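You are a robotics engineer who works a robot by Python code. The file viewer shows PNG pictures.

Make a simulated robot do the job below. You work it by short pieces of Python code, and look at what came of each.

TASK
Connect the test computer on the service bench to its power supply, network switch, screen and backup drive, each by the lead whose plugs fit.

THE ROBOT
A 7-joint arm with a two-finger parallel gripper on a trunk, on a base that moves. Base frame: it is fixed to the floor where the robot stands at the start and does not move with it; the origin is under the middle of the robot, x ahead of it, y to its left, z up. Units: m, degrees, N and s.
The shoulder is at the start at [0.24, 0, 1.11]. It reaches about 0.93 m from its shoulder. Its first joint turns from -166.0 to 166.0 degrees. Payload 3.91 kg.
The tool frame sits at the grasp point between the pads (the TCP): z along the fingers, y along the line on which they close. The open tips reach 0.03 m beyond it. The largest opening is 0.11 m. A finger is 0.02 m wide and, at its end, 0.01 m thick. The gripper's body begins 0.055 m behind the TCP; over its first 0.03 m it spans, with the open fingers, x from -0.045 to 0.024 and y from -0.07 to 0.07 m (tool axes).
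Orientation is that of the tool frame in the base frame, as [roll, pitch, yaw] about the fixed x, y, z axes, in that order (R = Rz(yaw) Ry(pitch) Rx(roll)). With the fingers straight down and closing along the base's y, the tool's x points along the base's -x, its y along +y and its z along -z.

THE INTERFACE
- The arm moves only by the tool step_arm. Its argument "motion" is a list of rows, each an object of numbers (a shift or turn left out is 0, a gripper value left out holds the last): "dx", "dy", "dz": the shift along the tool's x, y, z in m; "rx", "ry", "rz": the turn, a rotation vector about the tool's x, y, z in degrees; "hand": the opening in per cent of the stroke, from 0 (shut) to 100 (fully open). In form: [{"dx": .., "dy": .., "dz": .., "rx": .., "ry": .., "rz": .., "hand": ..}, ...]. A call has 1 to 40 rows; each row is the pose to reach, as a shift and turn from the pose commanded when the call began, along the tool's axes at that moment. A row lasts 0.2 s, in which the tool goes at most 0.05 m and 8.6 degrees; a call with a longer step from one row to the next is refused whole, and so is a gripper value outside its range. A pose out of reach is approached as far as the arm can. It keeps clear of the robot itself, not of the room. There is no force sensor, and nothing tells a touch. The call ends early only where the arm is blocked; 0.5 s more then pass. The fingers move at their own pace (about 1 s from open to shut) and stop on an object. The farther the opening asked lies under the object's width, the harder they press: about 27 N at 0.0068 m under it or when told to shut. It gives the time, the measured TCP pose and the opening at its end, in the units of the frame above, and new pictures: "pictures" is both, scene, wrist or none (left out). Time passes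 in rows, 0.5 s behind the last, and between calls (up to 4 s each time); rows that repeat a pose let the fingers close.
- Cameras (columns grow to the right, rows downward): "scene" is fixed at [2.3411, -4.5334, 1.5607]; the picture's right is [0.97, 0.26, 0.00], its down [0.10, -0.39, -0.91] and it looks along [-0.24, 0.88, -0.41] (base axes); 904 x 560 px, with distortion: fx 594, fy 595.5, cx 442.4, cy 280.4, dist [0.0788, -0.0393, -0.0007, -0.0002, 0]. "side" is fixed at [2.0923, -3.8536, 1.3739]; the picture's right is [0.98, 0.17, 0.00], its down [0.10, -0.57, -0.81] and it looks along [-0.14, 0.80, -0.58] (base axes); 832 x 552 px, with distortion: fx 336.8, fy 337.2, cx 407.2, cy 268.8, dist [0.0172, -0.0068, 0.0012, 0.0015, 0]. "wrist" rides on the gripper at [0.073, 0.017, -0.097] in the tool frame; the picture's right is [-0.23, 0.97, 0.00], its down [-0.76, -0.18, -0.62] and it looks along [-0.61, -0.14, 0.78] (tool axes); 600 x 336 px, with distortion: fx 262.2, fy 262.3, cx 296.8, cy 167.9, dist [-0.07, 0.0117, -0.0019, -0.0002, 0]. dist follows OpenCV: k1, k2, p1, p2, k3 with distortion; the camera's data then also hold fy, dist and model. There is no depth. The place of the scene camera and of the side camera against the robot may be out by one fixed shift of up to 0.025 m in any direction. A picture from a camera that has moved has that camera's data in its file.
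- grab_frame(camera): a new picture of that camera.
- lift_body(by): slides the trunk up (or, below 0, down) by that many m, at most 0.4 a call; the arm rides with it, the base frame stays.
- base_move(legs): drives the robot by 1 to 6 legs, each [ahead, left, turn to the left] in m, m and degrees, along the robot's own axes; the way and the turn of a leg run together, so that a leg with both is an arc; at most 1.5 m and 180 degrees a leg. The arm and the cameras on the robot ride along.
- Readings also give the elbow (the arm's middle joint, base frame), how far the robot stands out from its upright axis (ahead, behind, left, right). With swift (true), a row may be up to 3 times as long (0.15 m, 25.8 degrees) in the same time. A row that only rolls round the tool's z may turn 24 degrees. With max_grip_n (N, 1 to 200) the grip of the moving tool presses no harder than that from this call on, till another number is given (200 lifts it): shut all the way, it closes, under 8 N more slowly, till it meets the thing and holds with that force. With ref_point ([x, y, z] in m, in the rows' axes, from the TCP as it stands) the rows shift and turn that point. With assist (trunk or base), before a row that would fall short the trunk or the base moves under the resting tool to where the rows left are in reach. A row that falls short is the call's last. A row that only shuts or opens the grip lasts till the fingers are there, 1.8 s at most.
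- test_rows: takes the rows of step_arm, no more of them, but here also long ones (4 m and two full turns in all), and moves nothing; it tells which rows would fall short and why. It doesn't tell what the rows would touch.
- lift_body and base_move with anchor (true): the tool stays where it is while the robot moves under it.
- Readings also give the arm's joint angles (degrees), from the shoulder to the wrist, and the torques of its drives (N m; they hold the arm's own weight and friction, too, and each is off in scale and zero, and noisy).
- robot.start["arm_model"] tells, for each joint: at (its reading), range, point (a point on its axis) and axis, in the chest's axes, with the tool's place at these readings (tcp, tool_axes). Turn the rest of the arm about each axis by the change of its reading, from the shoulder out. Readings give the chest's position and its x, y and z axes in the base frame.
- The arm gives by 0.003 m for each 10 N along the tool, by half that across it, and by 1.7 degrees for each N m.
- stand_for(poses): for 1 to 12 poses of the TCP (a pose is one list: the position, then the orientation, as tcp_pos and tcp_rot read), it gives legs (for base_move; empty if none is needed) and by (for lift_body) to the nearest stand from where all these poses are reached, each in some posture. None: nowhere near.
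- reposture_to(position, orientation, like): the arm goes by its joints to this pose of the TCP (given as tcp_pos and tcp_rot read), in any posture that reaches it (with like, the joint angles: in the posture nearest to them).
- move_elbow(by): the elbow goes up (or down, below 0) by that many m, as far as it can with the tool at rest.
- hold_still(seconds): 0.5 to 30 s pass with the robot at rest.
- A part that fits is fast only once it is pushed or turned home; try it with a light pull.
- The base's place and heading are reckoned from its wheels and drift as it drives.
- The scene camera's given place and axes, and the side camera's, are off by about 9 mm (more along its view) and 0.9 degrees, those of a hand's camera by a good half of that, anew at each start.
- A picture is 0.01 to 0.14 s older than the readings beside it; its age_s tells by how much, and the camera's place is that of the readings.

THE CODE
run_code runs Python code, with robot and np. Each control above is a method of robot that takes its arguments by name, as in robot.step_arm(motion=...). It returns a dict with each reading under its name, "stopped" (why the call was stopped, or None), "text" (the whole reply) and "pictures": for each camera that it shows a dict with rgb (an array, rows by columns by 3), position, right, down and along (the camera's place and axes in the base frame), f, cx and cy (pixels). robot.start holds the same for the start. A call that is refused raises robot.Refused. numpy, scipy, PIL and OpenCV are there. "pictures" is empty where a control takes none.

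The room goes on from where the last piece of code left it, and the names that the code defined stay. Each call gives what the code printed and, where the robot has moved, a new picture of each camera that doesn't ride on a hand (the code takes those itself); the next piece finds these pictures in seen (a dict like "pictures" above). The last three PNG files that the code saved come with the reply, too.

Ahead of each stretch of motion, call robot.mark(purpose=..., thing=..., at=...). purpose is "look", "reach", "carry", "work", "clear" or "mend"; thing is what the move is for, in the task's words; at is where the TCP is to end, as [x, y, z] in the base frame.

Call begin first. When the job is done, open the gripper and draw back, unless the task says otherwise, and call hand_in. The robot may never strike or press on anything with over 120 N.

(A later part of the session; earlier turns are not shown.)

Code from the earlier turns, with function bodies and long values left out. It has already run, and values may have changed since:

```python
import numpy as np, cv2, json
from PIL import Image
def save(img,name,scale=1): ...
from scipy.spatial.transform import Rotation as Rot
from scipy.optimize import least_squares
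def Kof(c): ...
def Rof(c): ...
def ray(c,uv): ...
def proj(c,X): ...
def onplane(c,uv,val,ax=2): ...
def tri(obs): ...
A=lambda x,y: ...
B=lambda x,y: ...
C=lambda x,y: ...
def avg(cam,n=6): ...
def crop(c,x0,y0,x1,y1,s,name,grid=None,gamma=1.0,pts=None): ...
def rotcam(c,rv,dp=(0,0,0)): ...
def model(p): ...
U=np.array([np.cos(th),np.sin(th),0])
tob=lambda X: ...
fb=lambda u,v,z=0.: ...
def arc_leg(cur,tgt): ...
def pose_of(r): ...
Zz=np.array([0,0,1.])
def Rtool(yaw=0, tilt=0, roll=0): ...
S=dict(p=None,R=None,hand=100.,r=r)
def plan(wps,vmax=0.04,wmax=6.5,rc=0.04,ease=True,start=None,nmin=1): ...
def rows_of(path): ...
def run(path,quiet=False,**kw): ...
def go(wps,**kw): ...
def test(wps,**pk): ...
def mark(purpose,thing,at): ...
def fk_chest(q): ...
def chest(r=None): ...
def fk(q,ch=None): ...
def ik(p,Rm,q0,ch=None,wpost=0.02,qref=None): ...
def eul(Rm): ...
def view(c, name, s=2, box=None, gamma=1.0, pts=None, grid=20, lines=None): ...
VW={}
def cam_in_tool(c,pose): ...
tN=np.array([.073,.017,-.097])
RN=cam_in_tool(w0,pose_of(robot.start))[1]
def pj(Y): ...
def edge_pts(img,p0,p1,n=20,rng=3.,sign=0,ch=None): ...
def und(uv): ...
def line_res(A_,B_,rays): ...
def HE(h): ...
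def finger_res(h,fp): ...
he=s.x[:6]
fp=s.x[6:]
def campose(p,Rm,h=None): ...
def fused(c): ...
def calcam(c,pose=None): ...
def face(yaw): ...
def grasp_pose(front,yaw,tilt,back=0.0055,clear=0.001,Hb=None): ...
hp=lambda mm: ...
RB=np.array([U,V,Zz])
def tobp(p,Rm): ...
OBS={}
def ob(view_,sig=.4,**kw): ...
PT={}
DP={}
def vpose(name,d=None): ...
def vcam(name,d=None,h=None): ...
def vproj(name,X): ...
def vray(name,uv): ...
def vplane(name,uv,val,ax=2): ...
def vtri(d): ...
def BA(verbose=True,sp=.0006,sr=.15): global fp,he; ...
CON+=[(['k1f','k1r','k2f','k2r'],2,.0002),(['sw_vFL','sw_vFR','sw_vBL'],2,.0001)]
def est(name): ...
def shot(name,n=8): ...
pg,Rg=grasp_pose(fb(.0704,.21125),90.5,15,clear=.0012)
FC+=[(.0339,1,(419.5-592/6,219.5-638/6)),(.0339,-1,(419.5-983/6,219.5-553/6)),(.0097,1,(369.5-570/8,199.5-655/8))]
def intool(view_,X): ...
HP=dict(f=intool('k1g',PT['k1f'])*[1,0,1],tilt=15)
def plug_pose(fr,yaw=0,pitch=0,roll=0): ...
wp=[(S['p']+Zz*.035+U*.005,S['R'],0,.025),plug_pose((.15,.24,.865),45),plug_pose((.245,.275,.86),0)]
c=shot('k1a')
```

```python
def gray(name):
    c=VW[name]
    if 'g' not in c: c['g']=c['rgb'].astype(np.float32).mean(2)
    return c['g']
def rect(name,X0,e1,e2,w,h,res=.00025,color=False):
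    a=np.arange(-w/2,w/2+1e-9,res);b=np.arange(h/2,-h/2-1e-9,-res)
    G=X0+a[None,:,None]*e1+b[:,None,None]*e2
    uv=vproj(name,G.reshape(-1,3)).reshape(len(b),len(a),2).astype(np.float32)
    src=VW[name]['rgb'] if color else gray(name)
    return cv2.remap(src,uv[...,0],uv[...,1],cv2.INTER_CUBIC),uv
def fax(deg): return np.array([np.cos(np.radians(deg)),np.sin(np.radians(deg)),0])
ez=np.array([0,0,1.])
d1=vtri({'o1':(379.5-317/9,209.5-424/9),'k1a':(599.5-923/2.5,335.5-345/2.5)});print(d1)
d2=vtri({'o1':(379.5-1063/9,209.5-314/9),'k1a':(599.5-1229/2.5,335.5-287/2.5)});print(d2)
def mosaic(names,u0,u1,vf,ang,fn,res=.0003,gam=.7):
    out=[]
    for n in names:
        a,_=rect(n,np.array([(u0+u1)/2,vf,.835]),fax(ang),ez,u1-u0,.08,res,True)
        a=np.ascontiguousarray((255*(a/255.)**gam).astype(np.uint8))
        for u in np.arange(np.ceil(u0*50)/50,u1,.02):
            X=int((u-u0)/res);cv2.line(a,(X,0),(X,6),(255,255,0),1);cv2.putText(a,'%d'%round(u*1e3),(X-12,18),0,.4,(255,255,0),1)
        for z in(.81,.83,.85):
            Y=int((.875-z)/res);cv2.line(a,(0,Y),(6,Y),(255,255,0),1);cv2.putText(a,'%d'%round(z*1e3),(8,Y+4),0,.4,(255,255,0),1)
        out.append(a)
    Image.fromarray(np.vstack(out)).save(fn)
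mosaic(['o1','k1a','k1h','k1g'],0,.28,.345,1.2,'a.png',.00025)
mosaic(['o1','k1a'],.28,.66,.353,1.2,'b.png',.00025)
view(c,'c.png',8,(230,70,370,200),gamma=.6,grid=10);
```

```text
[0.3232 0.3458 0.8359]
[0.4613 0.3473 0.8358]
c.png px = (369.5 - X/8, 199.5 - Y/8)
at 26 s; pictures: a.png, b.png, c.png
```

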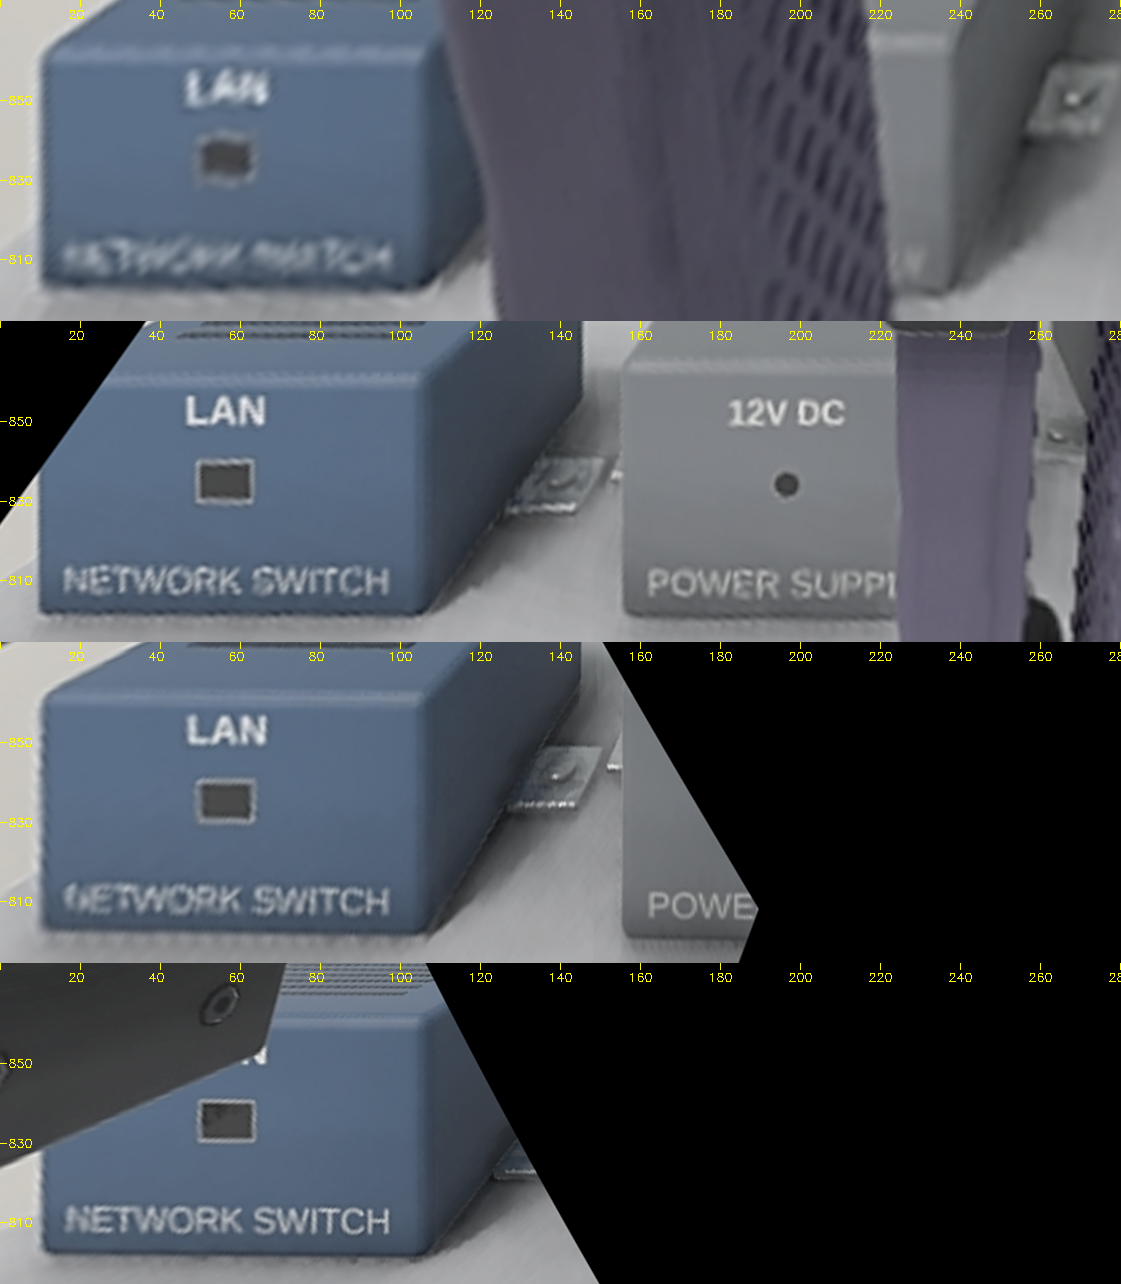

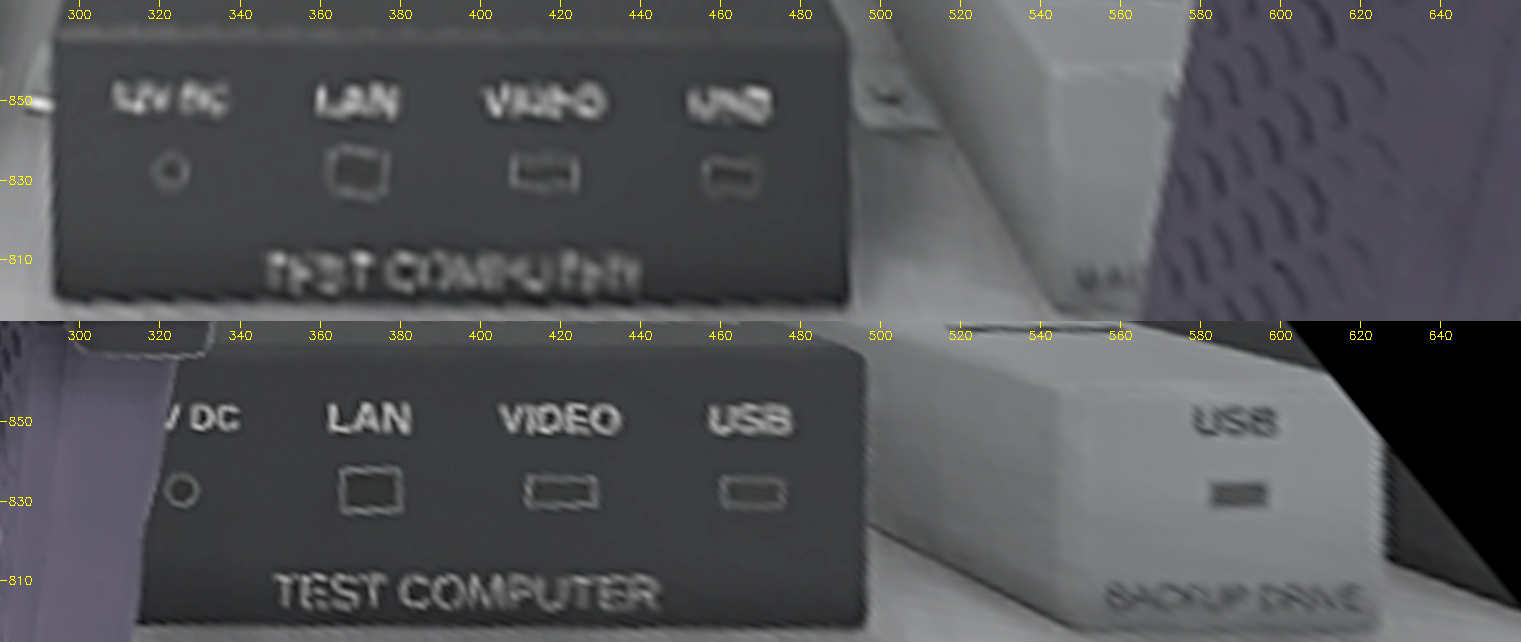

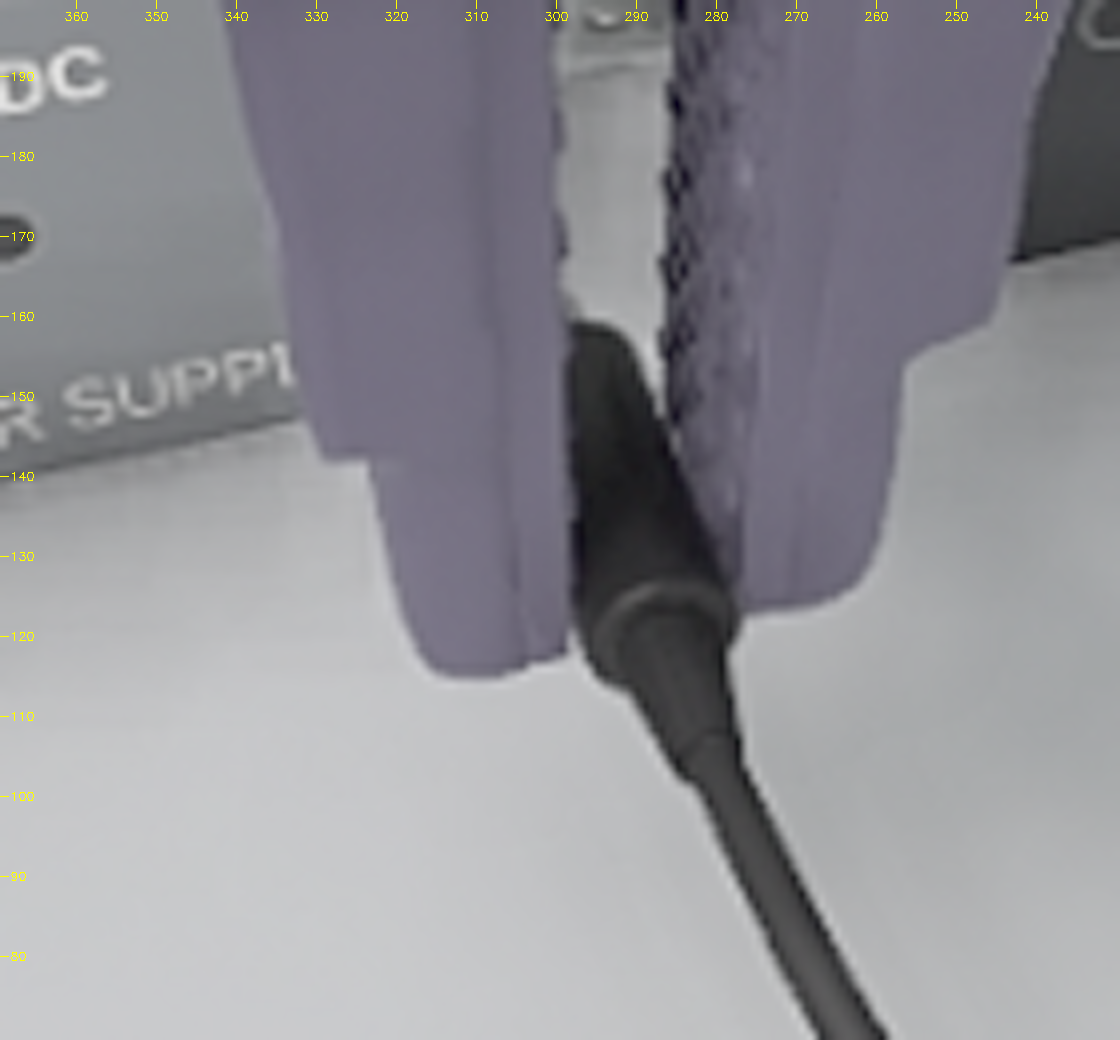

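```python
FA=0.6
vf=lambda u:.3431+(u-.057)*np.tan(np.radians(FA))
FEAT={}
def feat(name,u,z,w,h,ref,sym=False):
    X=np.array([u*1e-3,vf(u*1e-3),z*1e-3]);PT[name]=X
    FEAT[name]=dict(w=w*1e-3,h=h*1e-3,ref=ref,sym=sym,uv=None if sym else vproj(ref,X)[0])
for k in('sw_s','sw_L','sw_N','sw_H'): OBS.pop(k,None);PT.pop(k,None)
CON[:]=[c_ for c_ in CON if 'sw_s' not in c_[0]]
feat('sw_S',56.7,835.6,19,15,None,True);feat('sw_lab',56.5,853,25,11,'k1a')
for i,u in enumerate((28,48,70,88)): feat('sw_t%d'%i,u,810.5,21,10,'k1g')
feat('ps_S',196,835.6,11,11,None,True);feat('ps_lab0',188,853,16,11,'k1a');feat('ps_lab1',204,853,16,11,'k1a')
feat('ps_t0',172,810.5,22,10,'k1a');feat('ps_t1',192,810.5,20,10,'k1a');feat('ps_t2',211,810.5,16,10,'k1a')
for n,u,w_,h_ in(('dc',323.2,12,12),('lan',369.3,20,16),('vid',415.3,22,12),('usb',461.3,20,12)): feat('pc_S'+n,u,835.7,w_,h_,None,True)
feat('pc_labdc1',331,853,15,11,'k1a');feat('pc_lablan',369,853,25,11,'k1a');feat('pc_labvid0',408,853,17,11,'k1a');feat('pc_labvid1',424,853,17,11,'k1a');feat('pc_labusb',461,853,25,11,'k1a')
for i,u in enumerate((357,381,403,427)): feat('pc_t%d'%i,u,810.5,24,10,'k1a')
feat('bk_S',581,835.7,20,12,None,True);feat('bk_lab',581,853,25,11,'k1a');feat('bk_t0',566,810.5,28,10,'k1a');feat('bk_t1',597,810.5,28,10,'k1a')
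BODY=np.array([[499,194],[530,228],[560,268],[600,335],[600,340],[40,340],[50,328],[91,259],[300,222]],np.int32)
def gmask(name):
    c=VW[name]
    if 'mask' in c: return c['mask']
    m=np.zeros((336,600),np.uint8);cv2.fillPoly(m,[BODY],1)
    op=c.get('grip',{'o1':.1098,'k1h':.0364}.get(name));t,Rc=HE(he)
    for sy in(-1,1):
        for(z0,z1,th_) in((.012,.031,.0115),(-.045,.015,.0175),(-.06,-.04,.021)):
            B_=np.array([[x,sy*(op/2+y),z] for x in(-.0105,.0125) for y in(0,th_) for z in(z0,z1)])
            cv2.fillConvexPoly(m,cv2.convexHull(pj((B_-t)@Rc.T).round().astype(np.int32)),1)
    m[:2]=1;m[-2:]=1;m[:,:2]=1;m[:,-2:]=1
    c['mask']=m;return m
def vis(name,uv):
    if uv.min()<1 or uv[...,0].max()>598 or uv[...,1].max()>334: return False
    return gmask(name)[uv[...,1].round().astype(int),uv[...,0].round().astype(int)].mean()<.01
def peak(M):
    j,i=np.unravel_index(M.argmax(),M.shape)
    if not(0<i<M.shape[1]-1 and 0<j<M.shape[0]-1): return None
    fx=(M[j,i-1]-M[j,i+1])/(2*(M[j,i-1]-2*M[j,i]+M[j,i+1]));fy=(M[j-1,i]-M[j+1,i])/(2*(M[j-1,i]-2*M[j,i]+M[j+1,i]))
    return i+fx-(M.shape[1]-1)/2,j+fy-(M.shape[0]-1)/2,M[j,i]
def onface(name,uv,X):
    e1=fax(FA);n=np.array([-e1[1],e1[0],0]);t,d=vray(name,uv);return t+d*((X-t)@n)/(d@n)
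def bp(a,s=2.): return cv2.GaussianBlur(a,(0,0),s)-cv2.GaussianBlur(a,(0,0),12)
def track(name,only=None,m=.003,thr=.72,skip=()):
    e1=fax(FA);res=.00025;k_=int(round(m/res));got=[]
    for k,F in FEAT.items():
        if (only and not k.startswith(only)) or k in skip or k in VW[name].get('skip',()): continue
        X=PT[k];t,Rc=vcam(name)
        if (Rc@(X-t))[2]<.05 or np.linalg.norm(((Rc@(X-t))/(Rc@(X-t))[2])[:2])>1.5: continue
        OBS.setdefault(k,{}).pop(name,None)
        if name==F['ref']: OBS[k][name]=(F['uv'],.12);got.append(k);continue
        T,uv=rect(name,X,e1,ez,F['w'],F['h'])
        if not vis(name,uv): continue
        if F['sym']:
            Xc=X.copy()
            for it in range(3):
                I=bp(rect(name,Xc,e1,ez,F['w']+2*m,F['h']+2*m)[0]);T=np.ascontiguousarray(I[k_:-k_,k_:-k_][::-1,::-1])
                pk=peak(cv2.matchTemplate(I,T,cv2.TM_CCOEFF_NORMED))
                if pk is None: break
                Xc=Xc+(pk[0]*e1-pk[1]*ez)*res/2
        else:
            I=bp(rect(name,X,e1,ez,F['w']+2*m,F['h']+2*m)[0])
            T=bp(rect(F['ref'],onface(F['ref'],F['uv'],X),e1,ez,F['w']+2*m,F['h']+2*m)[0])[k_:-k_,k_:-k_]
            pk=peak(cv2.matchTemplate(I,np.ascontiguousarray(T),cv2.TM_CCOEFF_NORMED))
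            if pk is not None: Xc=X+(pk[0]*e1-pk[1]*ez)*res
        if pk is None or pk[2]<thr: continue
        OBS[k][name]=(vproj(name,Xc)[0],.15 if pk[2]>.88 else .3);got.append(k)
    return got
VW['k1g']['grip']=.0339
ob('k1a',sw_vFL=(599.5-38/2.5,335.5-419/2.5),sw_vFR=(599.5-237/2.5,335.5-380/2.5),sig=.8)
for it in range(2):
    for v in('o1','k1h','k1g','k1a'): g=track(v);print(v,g) if it else None
    BA(verbose=it==1)
for k in FEAT: print(k,(PT[k]*1e3).round(1),len(OBS.get(k,{})),'off plane %.1f'%((PT[k][1]-vf(PT[k][0]))*1e3))
```

```text
o1 ['sw_S', 'sw_lab', 'sw_t1', 'pc_Sdc', 'pc_Slan', 'pc_Svid', 'pc_Susb', 'pc_lablan', 'pc_labvid0', 'pc_labusb', 'pc_t1', 'pc_t2']
k1h ['sw_S', 'sw_lab', 'sw_t0', 'sw_t1', 'sw_t2', 'sw_t3', 'ps_t0']
k1g ['sw_S', 'sw_t0', 'sw_t1', 'sw_t2', 'sw_t3']
k1a ['sw_S', 'sw_lab', 'sw_t0', 'sw_t1', 'sw_t2', 'sw_t3', 'ps_S', 'ps_lab0', 'ps_lab1', 'ps_t0', 'ps_t1', 'ps_t2', 'pc_Slan', 'pc_Svid', 'pc_Susb', 'pc_labdc1', 'pc_lablan', 'pc_labvid0', 'pc_labvid1', 'pc_labusb', 'pc_t0', 'pc_t1', 'pc_t2', 'pc_t3', 'bk_lab', 'bk_t0', 'bk_t1']
he mm [1.5844 2.1654 0.269 ] +- [0.3176 0.3313 0.7022] deg [-0.6181 -0.0675  0.611 ] +- [0.089  0.118  0.1183] fp [ 9.5628 30.0574  0.9635] cost 16.568995311593966
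  k1a 17 rms 0.29 worst sw_vFR 1.01 d mm [-0.   0.1 -0. ] deg [ 0.03  0.05 -0.04]
  k1g 12 rms 0.10 worst sw_vBL 0.20 d mm [-0.2  0.2 -0. ] deg [ 0.03 -0.01 -0.  ]
  k1h 16 rms 0.13 worst sw_vFR 0.27 d mm [ 0.2 -0.4 -0.1] deg [-0.   -0.01  0.07]
  o1 20 rms 0.18 worst sw_vBL 0.47 d mm [-0.   0.1  0.1] deg [-0.    0.04 -0.07]
sw_S [ 56.9 342.8 835.7] 4 off plane -0.3
sw_lab [ 56.5 343.4 853.1] 3 off plane 0.3
sw_t0 [ 28.  342.6 810.4] 3 off plane -0.2
sw_t1 [ 47.8 343.  810.3] 4 off plane 0.0
sw_t2 [ 69.7 343.4 810.2] 3 off plane 0.2
sw_t3 [ 87.9 343.4 810.4] 3 off plane -0.1
ps_S [196.  344.6 835.6] 1 off plane 0.0
ps_lab0 [188.  344.5 853. ] 1 off plane 0.0
ps_lab1 [204.  344.6 853. ] 1 off plane 0.0
ps_t0 [172.4 343.1 811.7] 2 off plane -1.2
ps_t1 [192.  344.5 810.5] 1 off plane 0.0
ps_t2 [211.  344.7 810.5] 1 off plane 0.0
pc_Sdc [323.2 345.9 835.7] 1 off plane 0.0
pc_Slan [369.2 346.4 835.7] 2 off plane 0.1
pc_Svid [415.3 347.  835.6] 2 off plane 0.1
pc_Susb [461.2 347.4 835.6] 2 off plane 0.0
pc_labdc1 [331. 346. 853.] 1 off plane 0.0
pc_lablan [369.3 346.7 852.6] 2 off plane 0.4
pc_labvid0 [408.3 347.1 852.6] 2 off plane 0.3
pc_labvid1 [424.  346.9 853. ] 1 off plane 0.0
pc_labusb [461.4 347.6 852.6] 2 off plane 0.3
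pc_t0 [357.  346.2 810.5] 1 off plane 0.0
pc_t1 [381.4 347.  810. ] 2 off plane 0.5
pc_t2 [403.3 347.1 810. ] 2 off plane 0.4
pc_t3 [427.  347.  810.5] 1 off plane 0.0
bk_S [581.  348.6 835.7] 0 off plane 0.0
bk_lab [581.  348.6 853. ] 1 off plane 0.0
bk_t0 [566.  348.4 810.5] 1 off plane 0.0
bk_t1 [597.  348.8 810.5] 1 off plane 0.0
at 26 s; pictures: none, as the robot has not moved
```

```python
SZ=.8357
SK=dict(sw=.0569,ps=.196,dc=.3232,lan=.3692,vid=.4152,usb=.4612,bk=.581)
nF=np.array([-np.sin(np.radians(FA)),np.cos(np.radians(FA)),0]);eF=fax(FA)
def sock(k): return np.array([SK[k],vf(SK[k]),SZ])
def at(k,d,du=0,dz=0,yaw=0,pitch=0,roll=0): return plug_pose(sock(k)-nF*d+eF*du+ez*dz,FA+yaw,pitch,roll)
def pnp(name,sp=.0008,sr=.2,verbose=True):
    for it in range(2):
        got=[k for k in track(name) if len(OBS[k])>1]
        X=np.array([PT[k] for k in got]);uv=np.array([OBS[k][name][0] for k in got]);sg=np.array([OBS[k][name][1] for k in got])*1.5
        def f(d):
            t,Rc=vcam(name,d);return np.r_[((pj((X-t)@Rc.T)-uv)/sg[:,None]).ravel(),d[:3]/sp,d[3:]/np.radians(sr)]
        s=least_squares(f,np.zeros(6),x_scale=1e-3,loss='soft_l1',f_scale=1.5);DP[name]=s.x
    VW[name]['cov']=np.linalg.inv(s.jac.T@s.jac)
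    if verbose: print(name,len(got),got,'\n  rms px %.2f'%np.sqrt(((vproj(name,X)-uv)**2).sum(1).mean()),'d',(s.x[:3]*1e3).round(1),np.degrees(s.x[3:]).round(2))
def rel(name,k):
    """held plug's front centre against socket k: right, short of face, up (mm); and angles"""
    p,Rm=vpose(name);e=p+Rm@HP['f']-sock(k);out=np.array([e@eF,-e@nF,e[2]])
    Rw=RB@Rtool(FA,HP['tilt']);a=np.degrees(Rot.from_matrix(Rm@Rw.T).as_rotvec())
    pc,Rc=tobp(*VW[name]['cmd']);ec=pc+Rc@HP['f']-sock(k)
    J=np.c_[np.eye(3),-np.array([np.cross(Rm@HP['f'],e_) for e_ in np.eye(3)]).T];sd_=np.sqrt(np.diag(J@VW[name].get('cov',np.eye(6)*0)@J.T))
    print('plug vs',k,'right %.2f short %.2f up %.2f'%tuple(out*1e3),'+-',(sd_*1e3).round(2),'| cmd %.2f %.2f %.2f'%(ec@eF*1e3,-ec@nF*1e3,ec[2]*1e3),'| pitch,roll,yaw',a.round(2))
    return out
r=go([at('dc',.04,-.008,.003),(*at('dc',.016),0,.02)],vmax=.03)
c=shot('k1b');est('k1b');pnp('k1b');rel('k1b','dc')
def circ(X,r_,e1=eF,e2=ez): return np.array([X+r_*(np.cos(a)*e1+np.sin(a)*e2) for a in np.linspace(0,2*np.pi,25)])
view(c,'c.png',4,(90,80,420,270),gamma=.6,lines=[vproj('k1b',circ(sock('dc'),.0036))],pts=vproj('k1b',[sock(k) for k in('lan','vid','usb')]));
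```

```text
t 27.2 tcp(b) [0.3229 0.3075 0.8636] err mm(b) [-0.7  0.6  0.5] deg [-0.1  -0.19  0.19] grip 0.0097 
 q [79.2, 74.5, -87.3, 114.1, 68.4, -86.4, 33.7] tq [0.86, 10.74, 8.94, 2.35, -0.23, 0.28, 0.02] elbow [ 0.5009 -0.0582  1.0132] trunk [-0.625, 0.057]
    k1b read [-0.7  0.6  0.5] [-0.1  -0.19  0.19]
    k1b cam [-0.8 -0.9  0.2] [-0.2  -0.42 -0.08]
    k1b fk [-1.1 -0.8  0.8] [-0.14 -0.17  0.07]
k1b 14 ['ps_S', 'ps_lab0', 'ps_lab1', 'ps_t0', 'ps_t1', 'ps_t2', 'pc_Svid', 'pc_Susb', 'pc_labvid0', 'pc_labvid1', 'pc_labusb', 'pc_t2', 'pc_t3', 'bk_t0'] 
  rms px 0.44 d [ 0.3  0.2 -0.1] [-0.11 -0.1  -0.03]
plug vs dc right -0.09 short 15.99 up 0.08 +- [0.11 0.07 0.07] | cmd 0.00 16.00 0.00 | pitch,roll,yaw [-0.21 -0.31  0.01]
c.png px = (419.5 - X/4, 269.5 - Y/4)
at 27 s; pictures: scene, side, c.png
```

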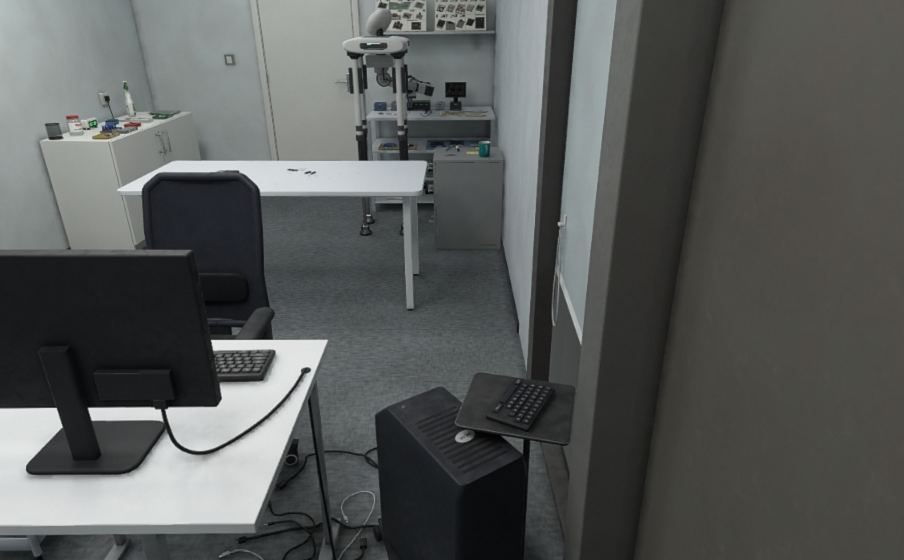

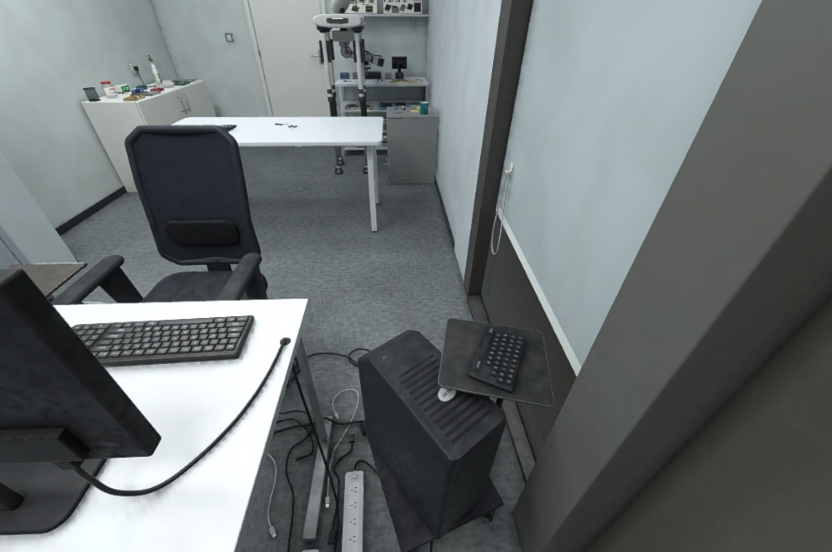

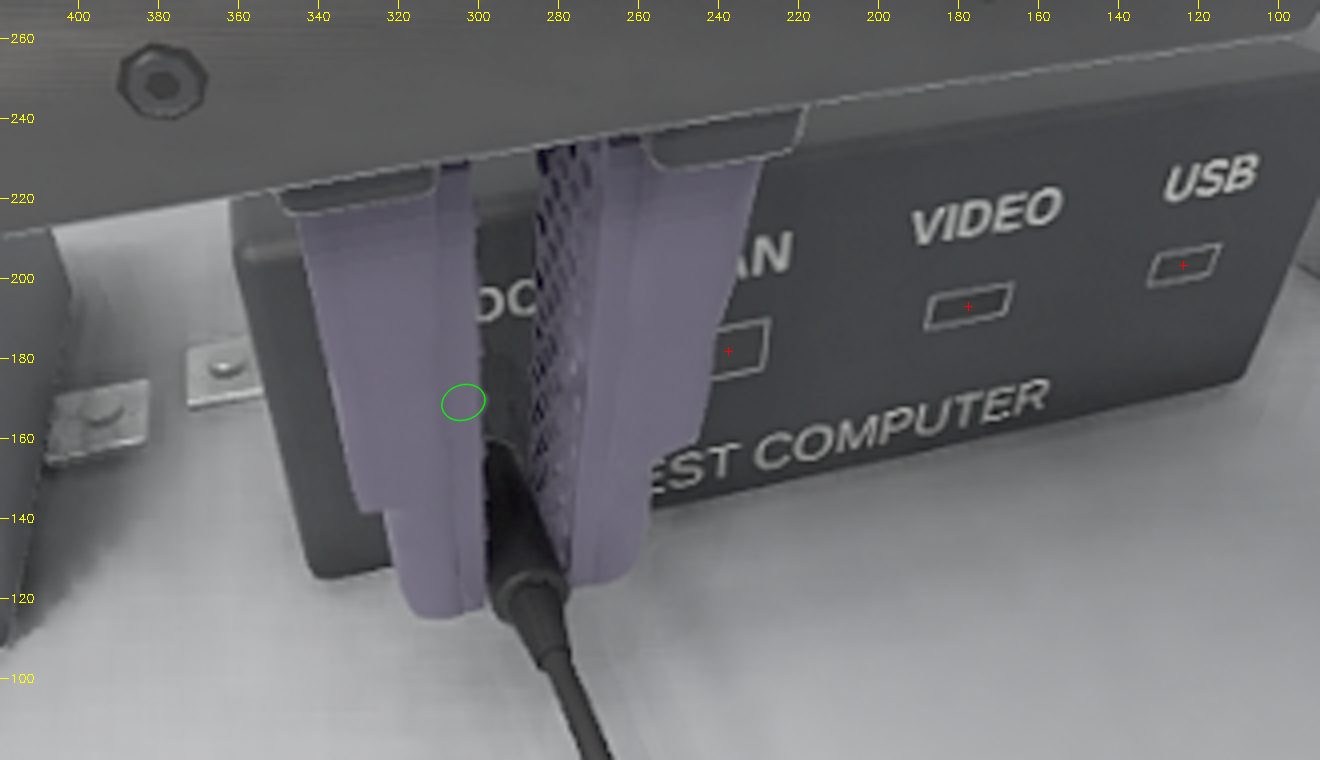

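```python
KEEP=['o1','k1h','k1g','k1a','k1b']
def BA2(views=None,verbose=True,sp=.0006,sr=.15):
    global he,fp,FA,V0,SZ,nF,eF,vf
    views=views or KEEP
    nobs=lambda k:sum(v in views for v in OBS.get(k,{}))
    names=[k for k in OBS if nobs(k)>(0 if k in FEAT else 1)]
    for k in names:
        if k not in PT: PT[k]=vtri({v:o[0] for v,o in OBS[k].items()})
    nv=len(views);ix={k:i for i,k in enumerate(names)}
    byv={v:[k for k in names if v in OBS[k]] for v in views}
    dat={v:(np.array([ix[k] for k in byv[v]]),np.array([OBS[k][v][0] for k in byv[v]]),np.array([OBS[k][v][1] for k in byv[v]])) for v in views}
    devs=['sw','ps','pc','bk','sc'];jf=np.array([ix[k] for k in names if k in FEAT]);df=np.array([devs.index(k[:2]) for k in names if k in FEAT])
    js=np.array([ix[k] for k in names if k in FEAT and FEAT[k]['sym']])
    def f(x,det=False):
        h=x[:6];v0,sl,sz=x[9:12];off=x[12:17];D=x[17:17+6*nv].reshape(-1,6);X=x[17+6*nv:].reshape(-1,3);r=[];dd={}
        for i,v in enumerate(views):
            t,Rc=vcam(v,D[i],h);ii,uv,sg=dat[v];e=pj((X[ii]-t)@Rc.T)-uv;dd[v]=e
            r+=[(e/sg[:,None]).ravel(),D[i,:3]/sp,D[i,3:]/np.radians(sr)]
        for ns,ax,sg in CON:
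            jj=[ix[k] for k in ns if k in ix]
            if len(jj)>1: r.append((X[jj,ax]-X[jj,ax].mean())/sg)
        r+=[(X[jf,1]-v0-sl*(X[jf,0]-.057)-off[df])/.0002,off/.0004,(X[js,2]-sz)/.0002]
        r+=[finger_res(h,x[6:9]),h[:3]/.004,h[3:]/np.radians(.45)]
        return dd if det else np.concatenate(r)
    x0=np.r_[he,fp,vf(.057),np.tan(np.radians(FA)),SZ,np.zeros(5),np.concatenate([DP.get(v,np.zeros(6)) for v in views]),np.concatenate([PT[k] for k in names])]
    s=least_squares(f,x0,x_scale=1e-3,loss='soft_l1',f_scale=2,max_nfev=12)
    x=s.x;he=x[:6];fp=x[6:9];V0=x[9];FA=np.degrees(np.arctan(x[10]));SZ=x[11]
    vf=lambda u:V0+(u-.057)*np.tan(np.radians(FA))
    eF=fax(FA);nF=np.array([-eF[1],eF[0],0])
    for i,v in enumerate(views): DP[v]=x[17+6*i:23+6*i]
    for k in names: PT[k]=x[17+6*nv+3*ix[k]:][:3]
    if verbose:
        print('he mm',(he[:3]*1e3).round(2),'deg',np.degrees(he[3:]).round(2),'fp',(fp*1e3).round(2),'V0 %.1f FA %.2f SZ %.2f'%(V0*1e3,FA,SZ*1e3),'off',(x[12:17]*1e3).round(2),'cost %.1f'%s.cost)
        dd=f(x,True)
        for v in views:
            n=np.linalg.norm(dd[v],axis=1);j=n.argmax()
            print(' ',v,len(n),'rms %.2f worst %s %.2f'%(np.sqrt((n**2).mean()),byv[v][j],n[j]),'d mm',(DP[v][:3]*1e3).round(1),'deg',np.degrees(DP[v][3:]).round(2))
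        print({k:(PT[k]*1e3).round(1).tolist() for k in names if k in FEAT and FEAT[k]['sym']})
VW['k1a']['skip']=('pc_Sdc',)
OBS['pc_Sdc']['k1a']=(np.array((599.5-923/2.5,335.5-345/2.5)),.4)
BA2(verbose=False)
for v in KEEP: track(v)
BA2()
SKN=dict(sw='sw_S',ps='ps_S',dc='pc_Sdc',lan='pc_Slan',vid='pc_Svid',usb='pc_Susb',bk='bk_S',sc='sc_S')
def sock(k): return PT[SKN[k]].copy()
HP['f']=intool('k1g',PT['k1f'])+np.array([0,.0001,0]);print(HP['f']*1e3,PT['k1f'])
rel('k1b','dc');
```

```text
he mm [1.48 2.18 0.3 ] deg [-0.61 -0.02  0.61] fp [ 9.57 30.1   0.95] V0 342.8 FA 0.64 SZ 835.62 off [ 0.02 -0.07  0.01  0.04  0.  ] cost 19.1
  o1 21 rms 0.19 worst sw_vBL 0.52 d mm [-0.1  0.1  0.1] deg [ 0.02  0.06 -0.06]
  k1h 16 rms 0.13 worst sw_vFR 0.30 d mm [ 0.1 -0.4 -0. ] deg [-0.03 -0.04  0.1 ]
  k1g 12 rms 0.10 worst sw_vBL 0.19 d mm [-0.2  0.1  0. ] deg [ 0.04 -0.01  0.01]
  k1a 30 rms 0.23 worst sw_vFR 1.08 d mm [-0.  -0.   0.1] deg [ 0.04  0.05 -0.04]
  k1b 14 rms 0.05 worst pc_t3 0.09 d mm [ 0.2  0.1 -0.1] deg [-0.03 -0.07 -0.05]
{'sw_S': [56.8, 342.8, 835.6], 'ps_S': [196.8, 344.2, 835.7], 'pc_Sdc': [323.2, 345.8, 835.6], 'pc_Slan': [369.1, 346.3, 835.6], 'pc_Svid': [415.2, 346.8, 835.6], 'pc_Susb': [461.2, 347.3, 835.6]}
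[-15.1375   0.0278  32.5558] [0.0706 0.2109 0.8055]
plug vs dc right -0.19 short 15.87 up 0.01 +- [0.11 0.07 0.07] | cmd -0.02 15.80 -0.09 | pitch,roll,yaw [-0.13 -0.27 -0.06]
at 27 s; pictures: none, as the robot has not moved
```

```python
def nudge(fwd=0,right=0,up=0):
    return S['p']+RB.T@(nF*fwd+eF*right+ez*up),S['R']
def slip(name,ref,box=(276,100,300,160)):
    x0,y0,x1,y1=box
    a=cv2.resize(gray(ref)[y0:y1,x0:x1],None,fx=4,fy=4,interpolation=cv2.INTER_CUBIC);b=cv2.resize(gray(name)[y0-6:y1+6,x0-6:x1+6],None,fx=4,fy=4,interpolation=cv2.INTER_CUBIC)
    pk=peak(cv2.matchTemplate(b,a,cv2.TM_CCOEFF_NORMED));print('plug shift in picture px',None if pk is None else np.round([pk[0]/4,pk[1]/4,pk[2]],2))
mark('work','black power lead, first plug, into the computer 12V DC socket',at('dc',0)[0])
r=go([nudge(.0119,.00015)],vmax=.004)
c=shot('k1i');est('k1i');pnp('k1i');rel('k1i','dc');slip('k1i','k1b',(274,98,297,128))
view(c,'c.png',6,(200,90,380,220),gamma=.6,lines=[vproj('k1i',circ(sock('dc'),.0036))]);
```

```text
t 28.5 tcp(b) [0.3236 0.3179 0.8626] err mm(b) [-0.  -0.9 -0.5] deg [-0.4  -0.2   0.19] grip 0.0097 
 q [77.4, 75.3, -87.1, 111.8, 69.1, -85.9, 33.4] tq [-1.41, 11.96, 9.93, 1.48, -0.47, 1.34, 0.07] elbow [ 0.4953 -0.0466  1.0183] trunk [-0.625, 0.057]
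    k1i read [-0.  -0.9 -0.5] [-0.4  -0.2   0.19]
    k1i cam [ 0.3 -2.6  0.3] [-0.34 -0.21 -0.03]
    k1i fk [ 0.4 -0.2  0.1] [-0.34 -0.17  0.06]
k1i 15 ['ps_S', 'ps_lab0', 'ps_lab1', 'ps_t0', 'ps_t1', 'ps_t2', 'pc_Svid', 'pc_Susb', 'pc_labvid0', 'pc_labvid1', 'pc_labusb', 'pc_t1', 'pc_t2', 'pc_t3', 'bk_t0'] 
  rms px 0.08 d [-0.5 -0.   0.6] [-0.08 -0.05 -0.06]
plug vs dc right -0.16 short 5.28 up 0.33 +- [0.09 0.05 0.05] | cmd 0.13 3.90 -0.09 | pitch,roll,yaw [-0.32 -0.18 -0.05]
plug shift in picture px [ 0.04 -0.23  0.99]
c.png px = (379.5 - X/6, 219.5 - Y/6)
at 29 s; pictures: scene, side, c.png
```

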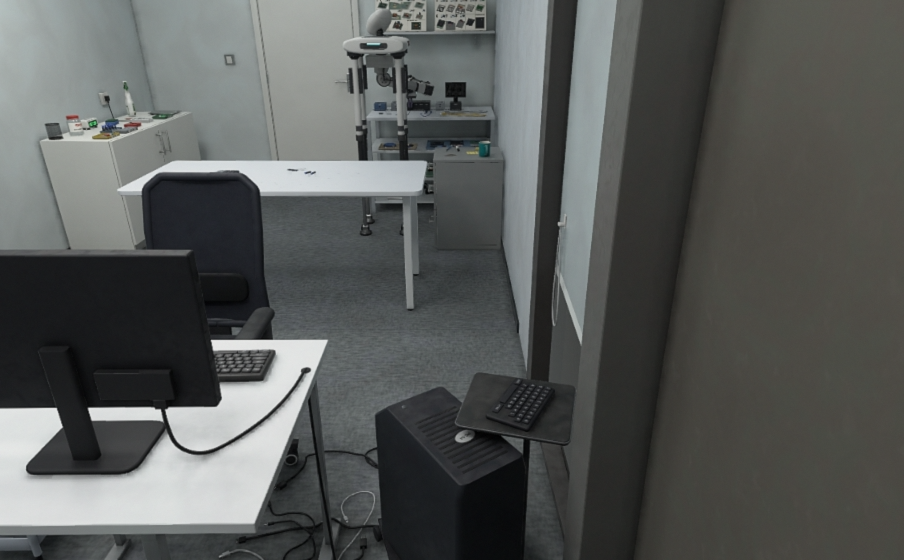

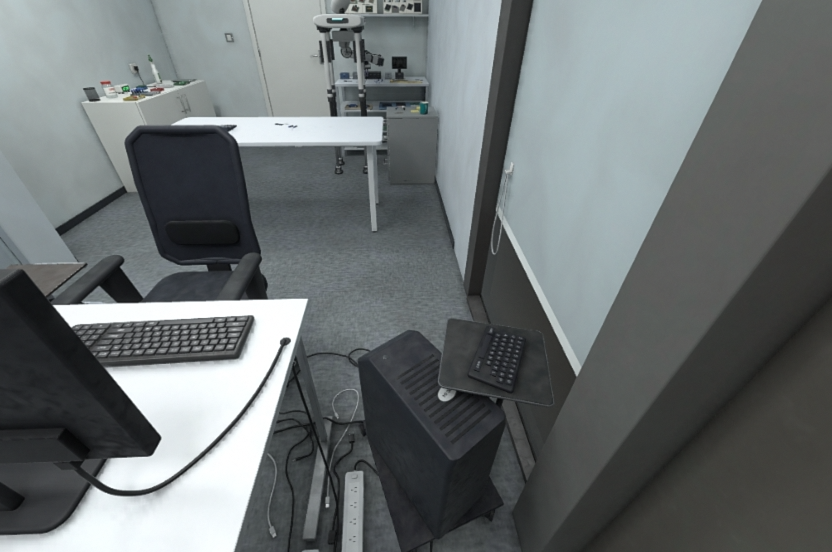

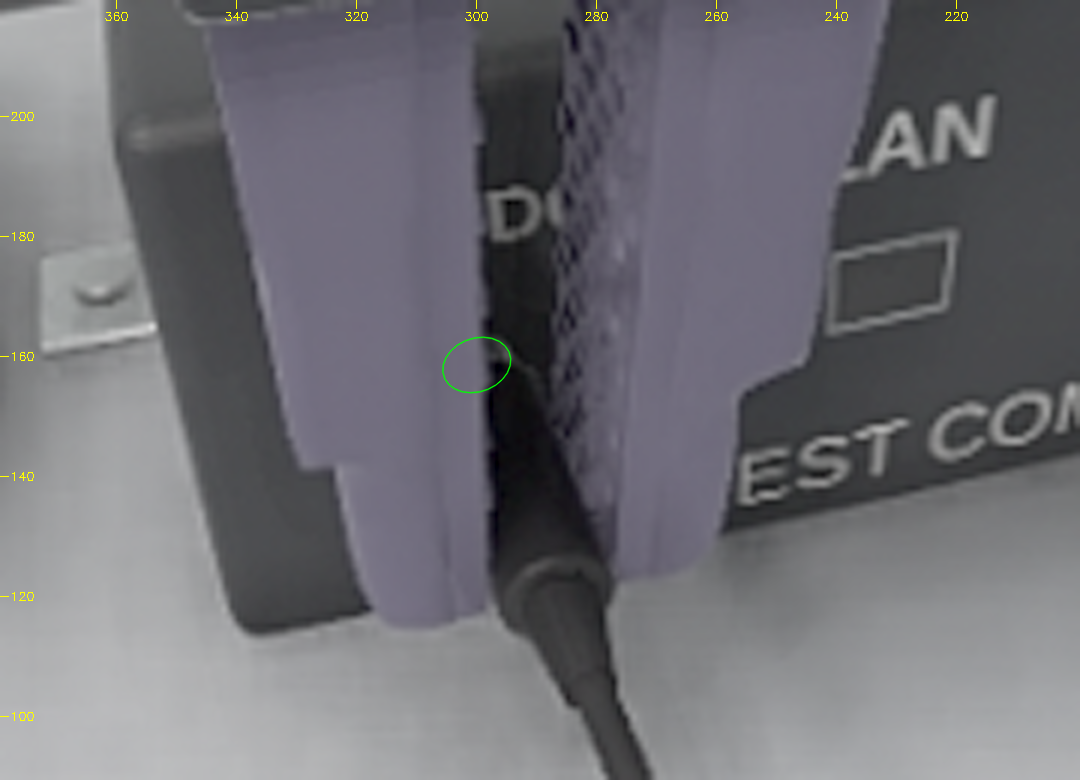

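```python
def force(name,ref,pt=None):
    c=VW[name];p,Rm,pts,axs=fk(c['q'],c['ch']);X=p+Rm@(HP['f'] if pt is None else pt)
    J=np.array([np.cross(axs[i],X-pts[i]) for i in range(7)])
    dt=np.array(c['tq'])-np.array(VW[ref]['tq']);W=1/np.array([.4,.45,.3,.25,.07,.07,.05])
    F=np.linalg.lstsq(J*W[:,None],dt*W,rcond=None)[0];Fb=RB@F
    print('push N: right %.1f fwd %.1f up %.1f'%(Fb@eF,Fb@nF,Fb[2]),'resid',(dt-J@F).round(2));return Fb
force('k1i','k1b')
ax_=PT['k1f']-PT['k1r'];ax_/=np.linalg.norm(ax_);sv=np.cross(ez,ax_)
out=[]
for v,box in(('k1g',(280,140,320,175)),('k1h',(280,95,320,130)),('o1',(510,35,550,70))):
    L=[(vproj(v,circ(PT['k1f'],.005,sv,ez)),(0,255,0)),(vproj(v,circ(PT['k1f']+ax_*.0085,.00275,sv,ez)),(255,0,0))]
    out.append(np.vstack([view(VW[v],None,12,box,gamma=1.5,grid=0),view(VW[v],None,12,box,gamma=1.5,grid=0,lines=L)]))
Image.fromarray(np.hstack(out)).save('a.png')
```

```text
push N: right -1.3 fwd 4.8 up -0.2 resid [-0.85  1.29  0.1  -0.77  0.11 -0.01  0.07]
None px = (319.5 - X/12, 174.5 - Y/12)
None px = (319.5 - X/12, 174.5 - Y/12)
None px = (319.5 - X/12, 129.5 - Y/12)
None px = (319.5 - X/12, 129.5 - Y/12)
None px = (549.5 - X/12, 69.5 - Y/12)
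None px = (549.5 - X/12, 69.5 - Y/12)
at 29 s; pictures: a.png
```

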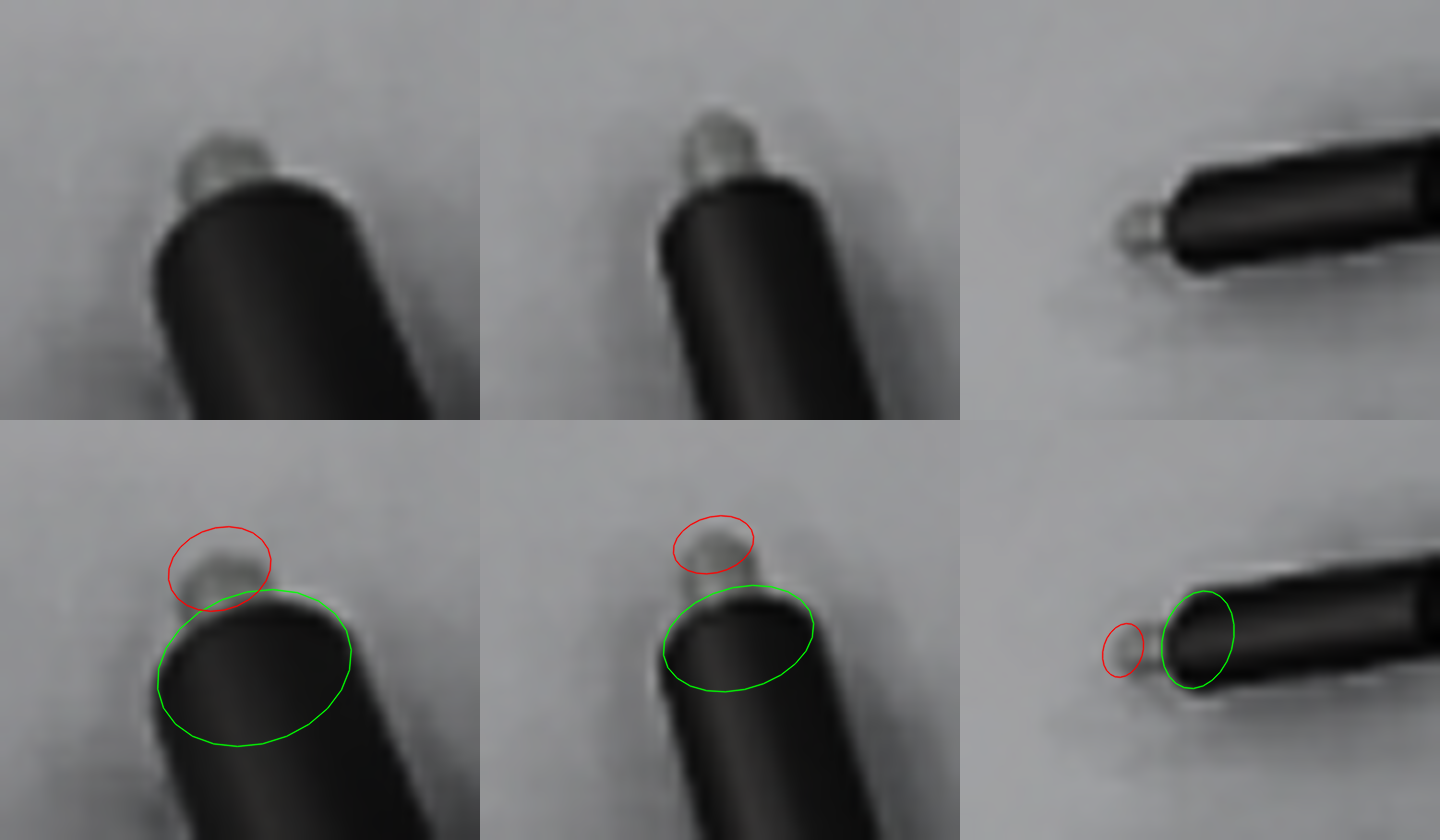

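```python
r=go([nudge(.004)],vmax=.003)
c=shot('k1j');pnp('k1j',verbose=False);rel('k1j','dc');slip('k1j','k1b',(274,98,297,128));force('k1j','k1b')
```

```text
t 29.2 tcp(b) [0.3228 0.3189 0.8639] err mm(b) [-0.8 -3.9  0.8] deg [-0.6  -0.2   0.09] grip 0.0097 
 q [77.0, 75.4, -87.0, 111.3, 69.3, -86.0, 33.2] tq [-1.86, 11.99, 10.2, 0.66, -1.05, 2.11, -0.01] elbow [ 0.4957 -0.0466  1.0181] trunk [-0.625, 0.057]
plug vs dc right -0.17 short 3.57 up 0.34 +- [0.09 0.05 0.05] | cmd 0.13 -0.10 -0.09 | pitch,roll,yaw [-0.51 -0.25 -0.07]
plug shift in picture px [ 0.01 -0.18  1.  ]
push N: right -1.0 fwd 9.6 up -1.8 resid [-0.68  1.39  0.04 -0.76  0.11  0.   -0.02]
at 29 s; pictures: scene, side
```

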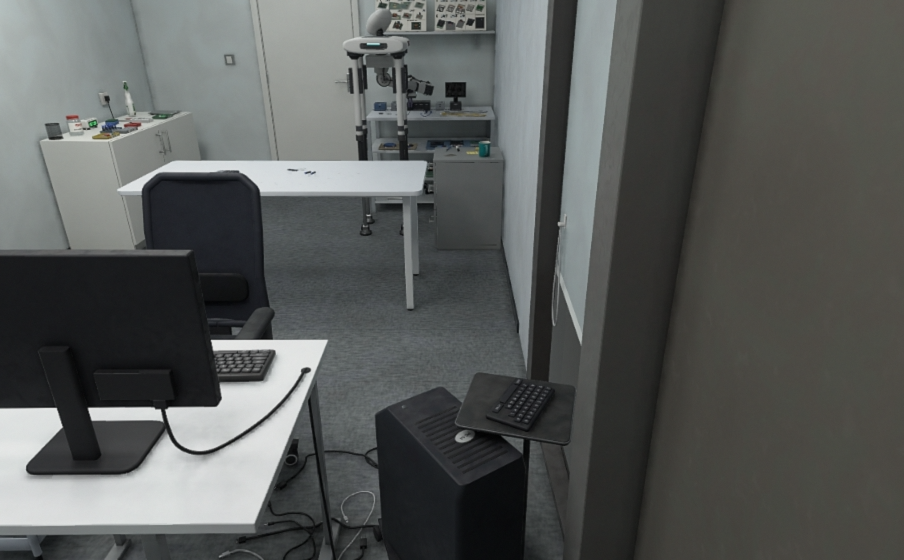

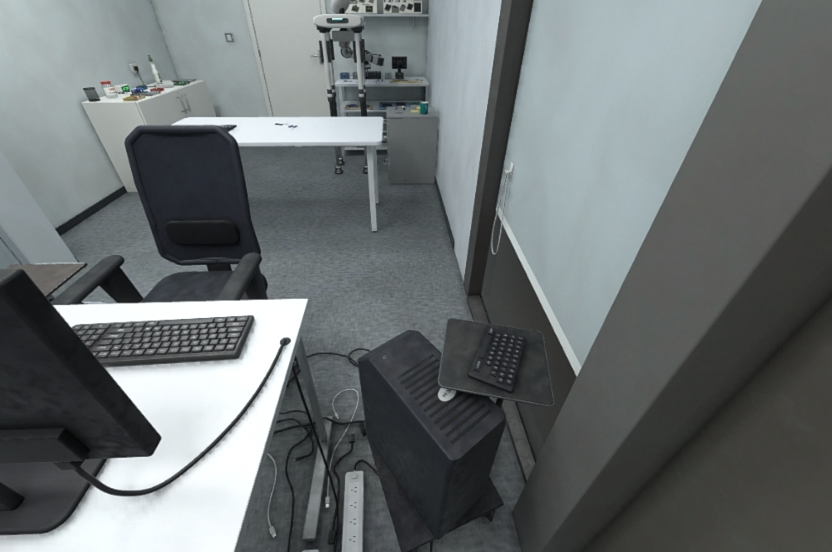

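```python
r=go([nudge(.005)],vmax=.003)
c=shot('k1k');pnp('k1k',verbose=False);rel('k1k','dc');slip('k1k','k1b',(274,98,297,128));force('k1k','k1b')
view(c,'c.png',6,(200,90,380,220),gamma=.5,lines=[vproj('k1k',circ(sock('dc'),.0036))]);
```

```text
t 30.2 tcp(b) [0.3226 0.3243 0.8632] err mm(b) [-0.9 -3.5  0.1] deg [-0.9  -0.11  0.11] grip 0.0097 
 q [76.3, 75.4, -86.8, 110.2, 69.6, -86.1, 32.9] tq [-2.29, 13.03, 12.17, 0.24, -1.55, 2.85, 0.05] elbow [ 0.4962 -0.0429  1.0203] trunk [-0.625, 0.057]
plug vs dc right -0.18 short -0.81 up 0.37 +- [0.08 0.05 0.05] | cmd 0.13 -5.10 -0.09 | pitch,roll,yaw [-0.78 -0.14 -0.02]
plug shift in picture px [ 0.04 -0.35  0.98]
push N: right -0.7 fwd 12.8 up 0.8 resid [-0.73  1.38  0.16 -1.    0.14  0.    0.04]
c.png px = (379.5 - X/6, 219.5 - Y/6)
at 30 s; pictures: scene, side, c.png
```

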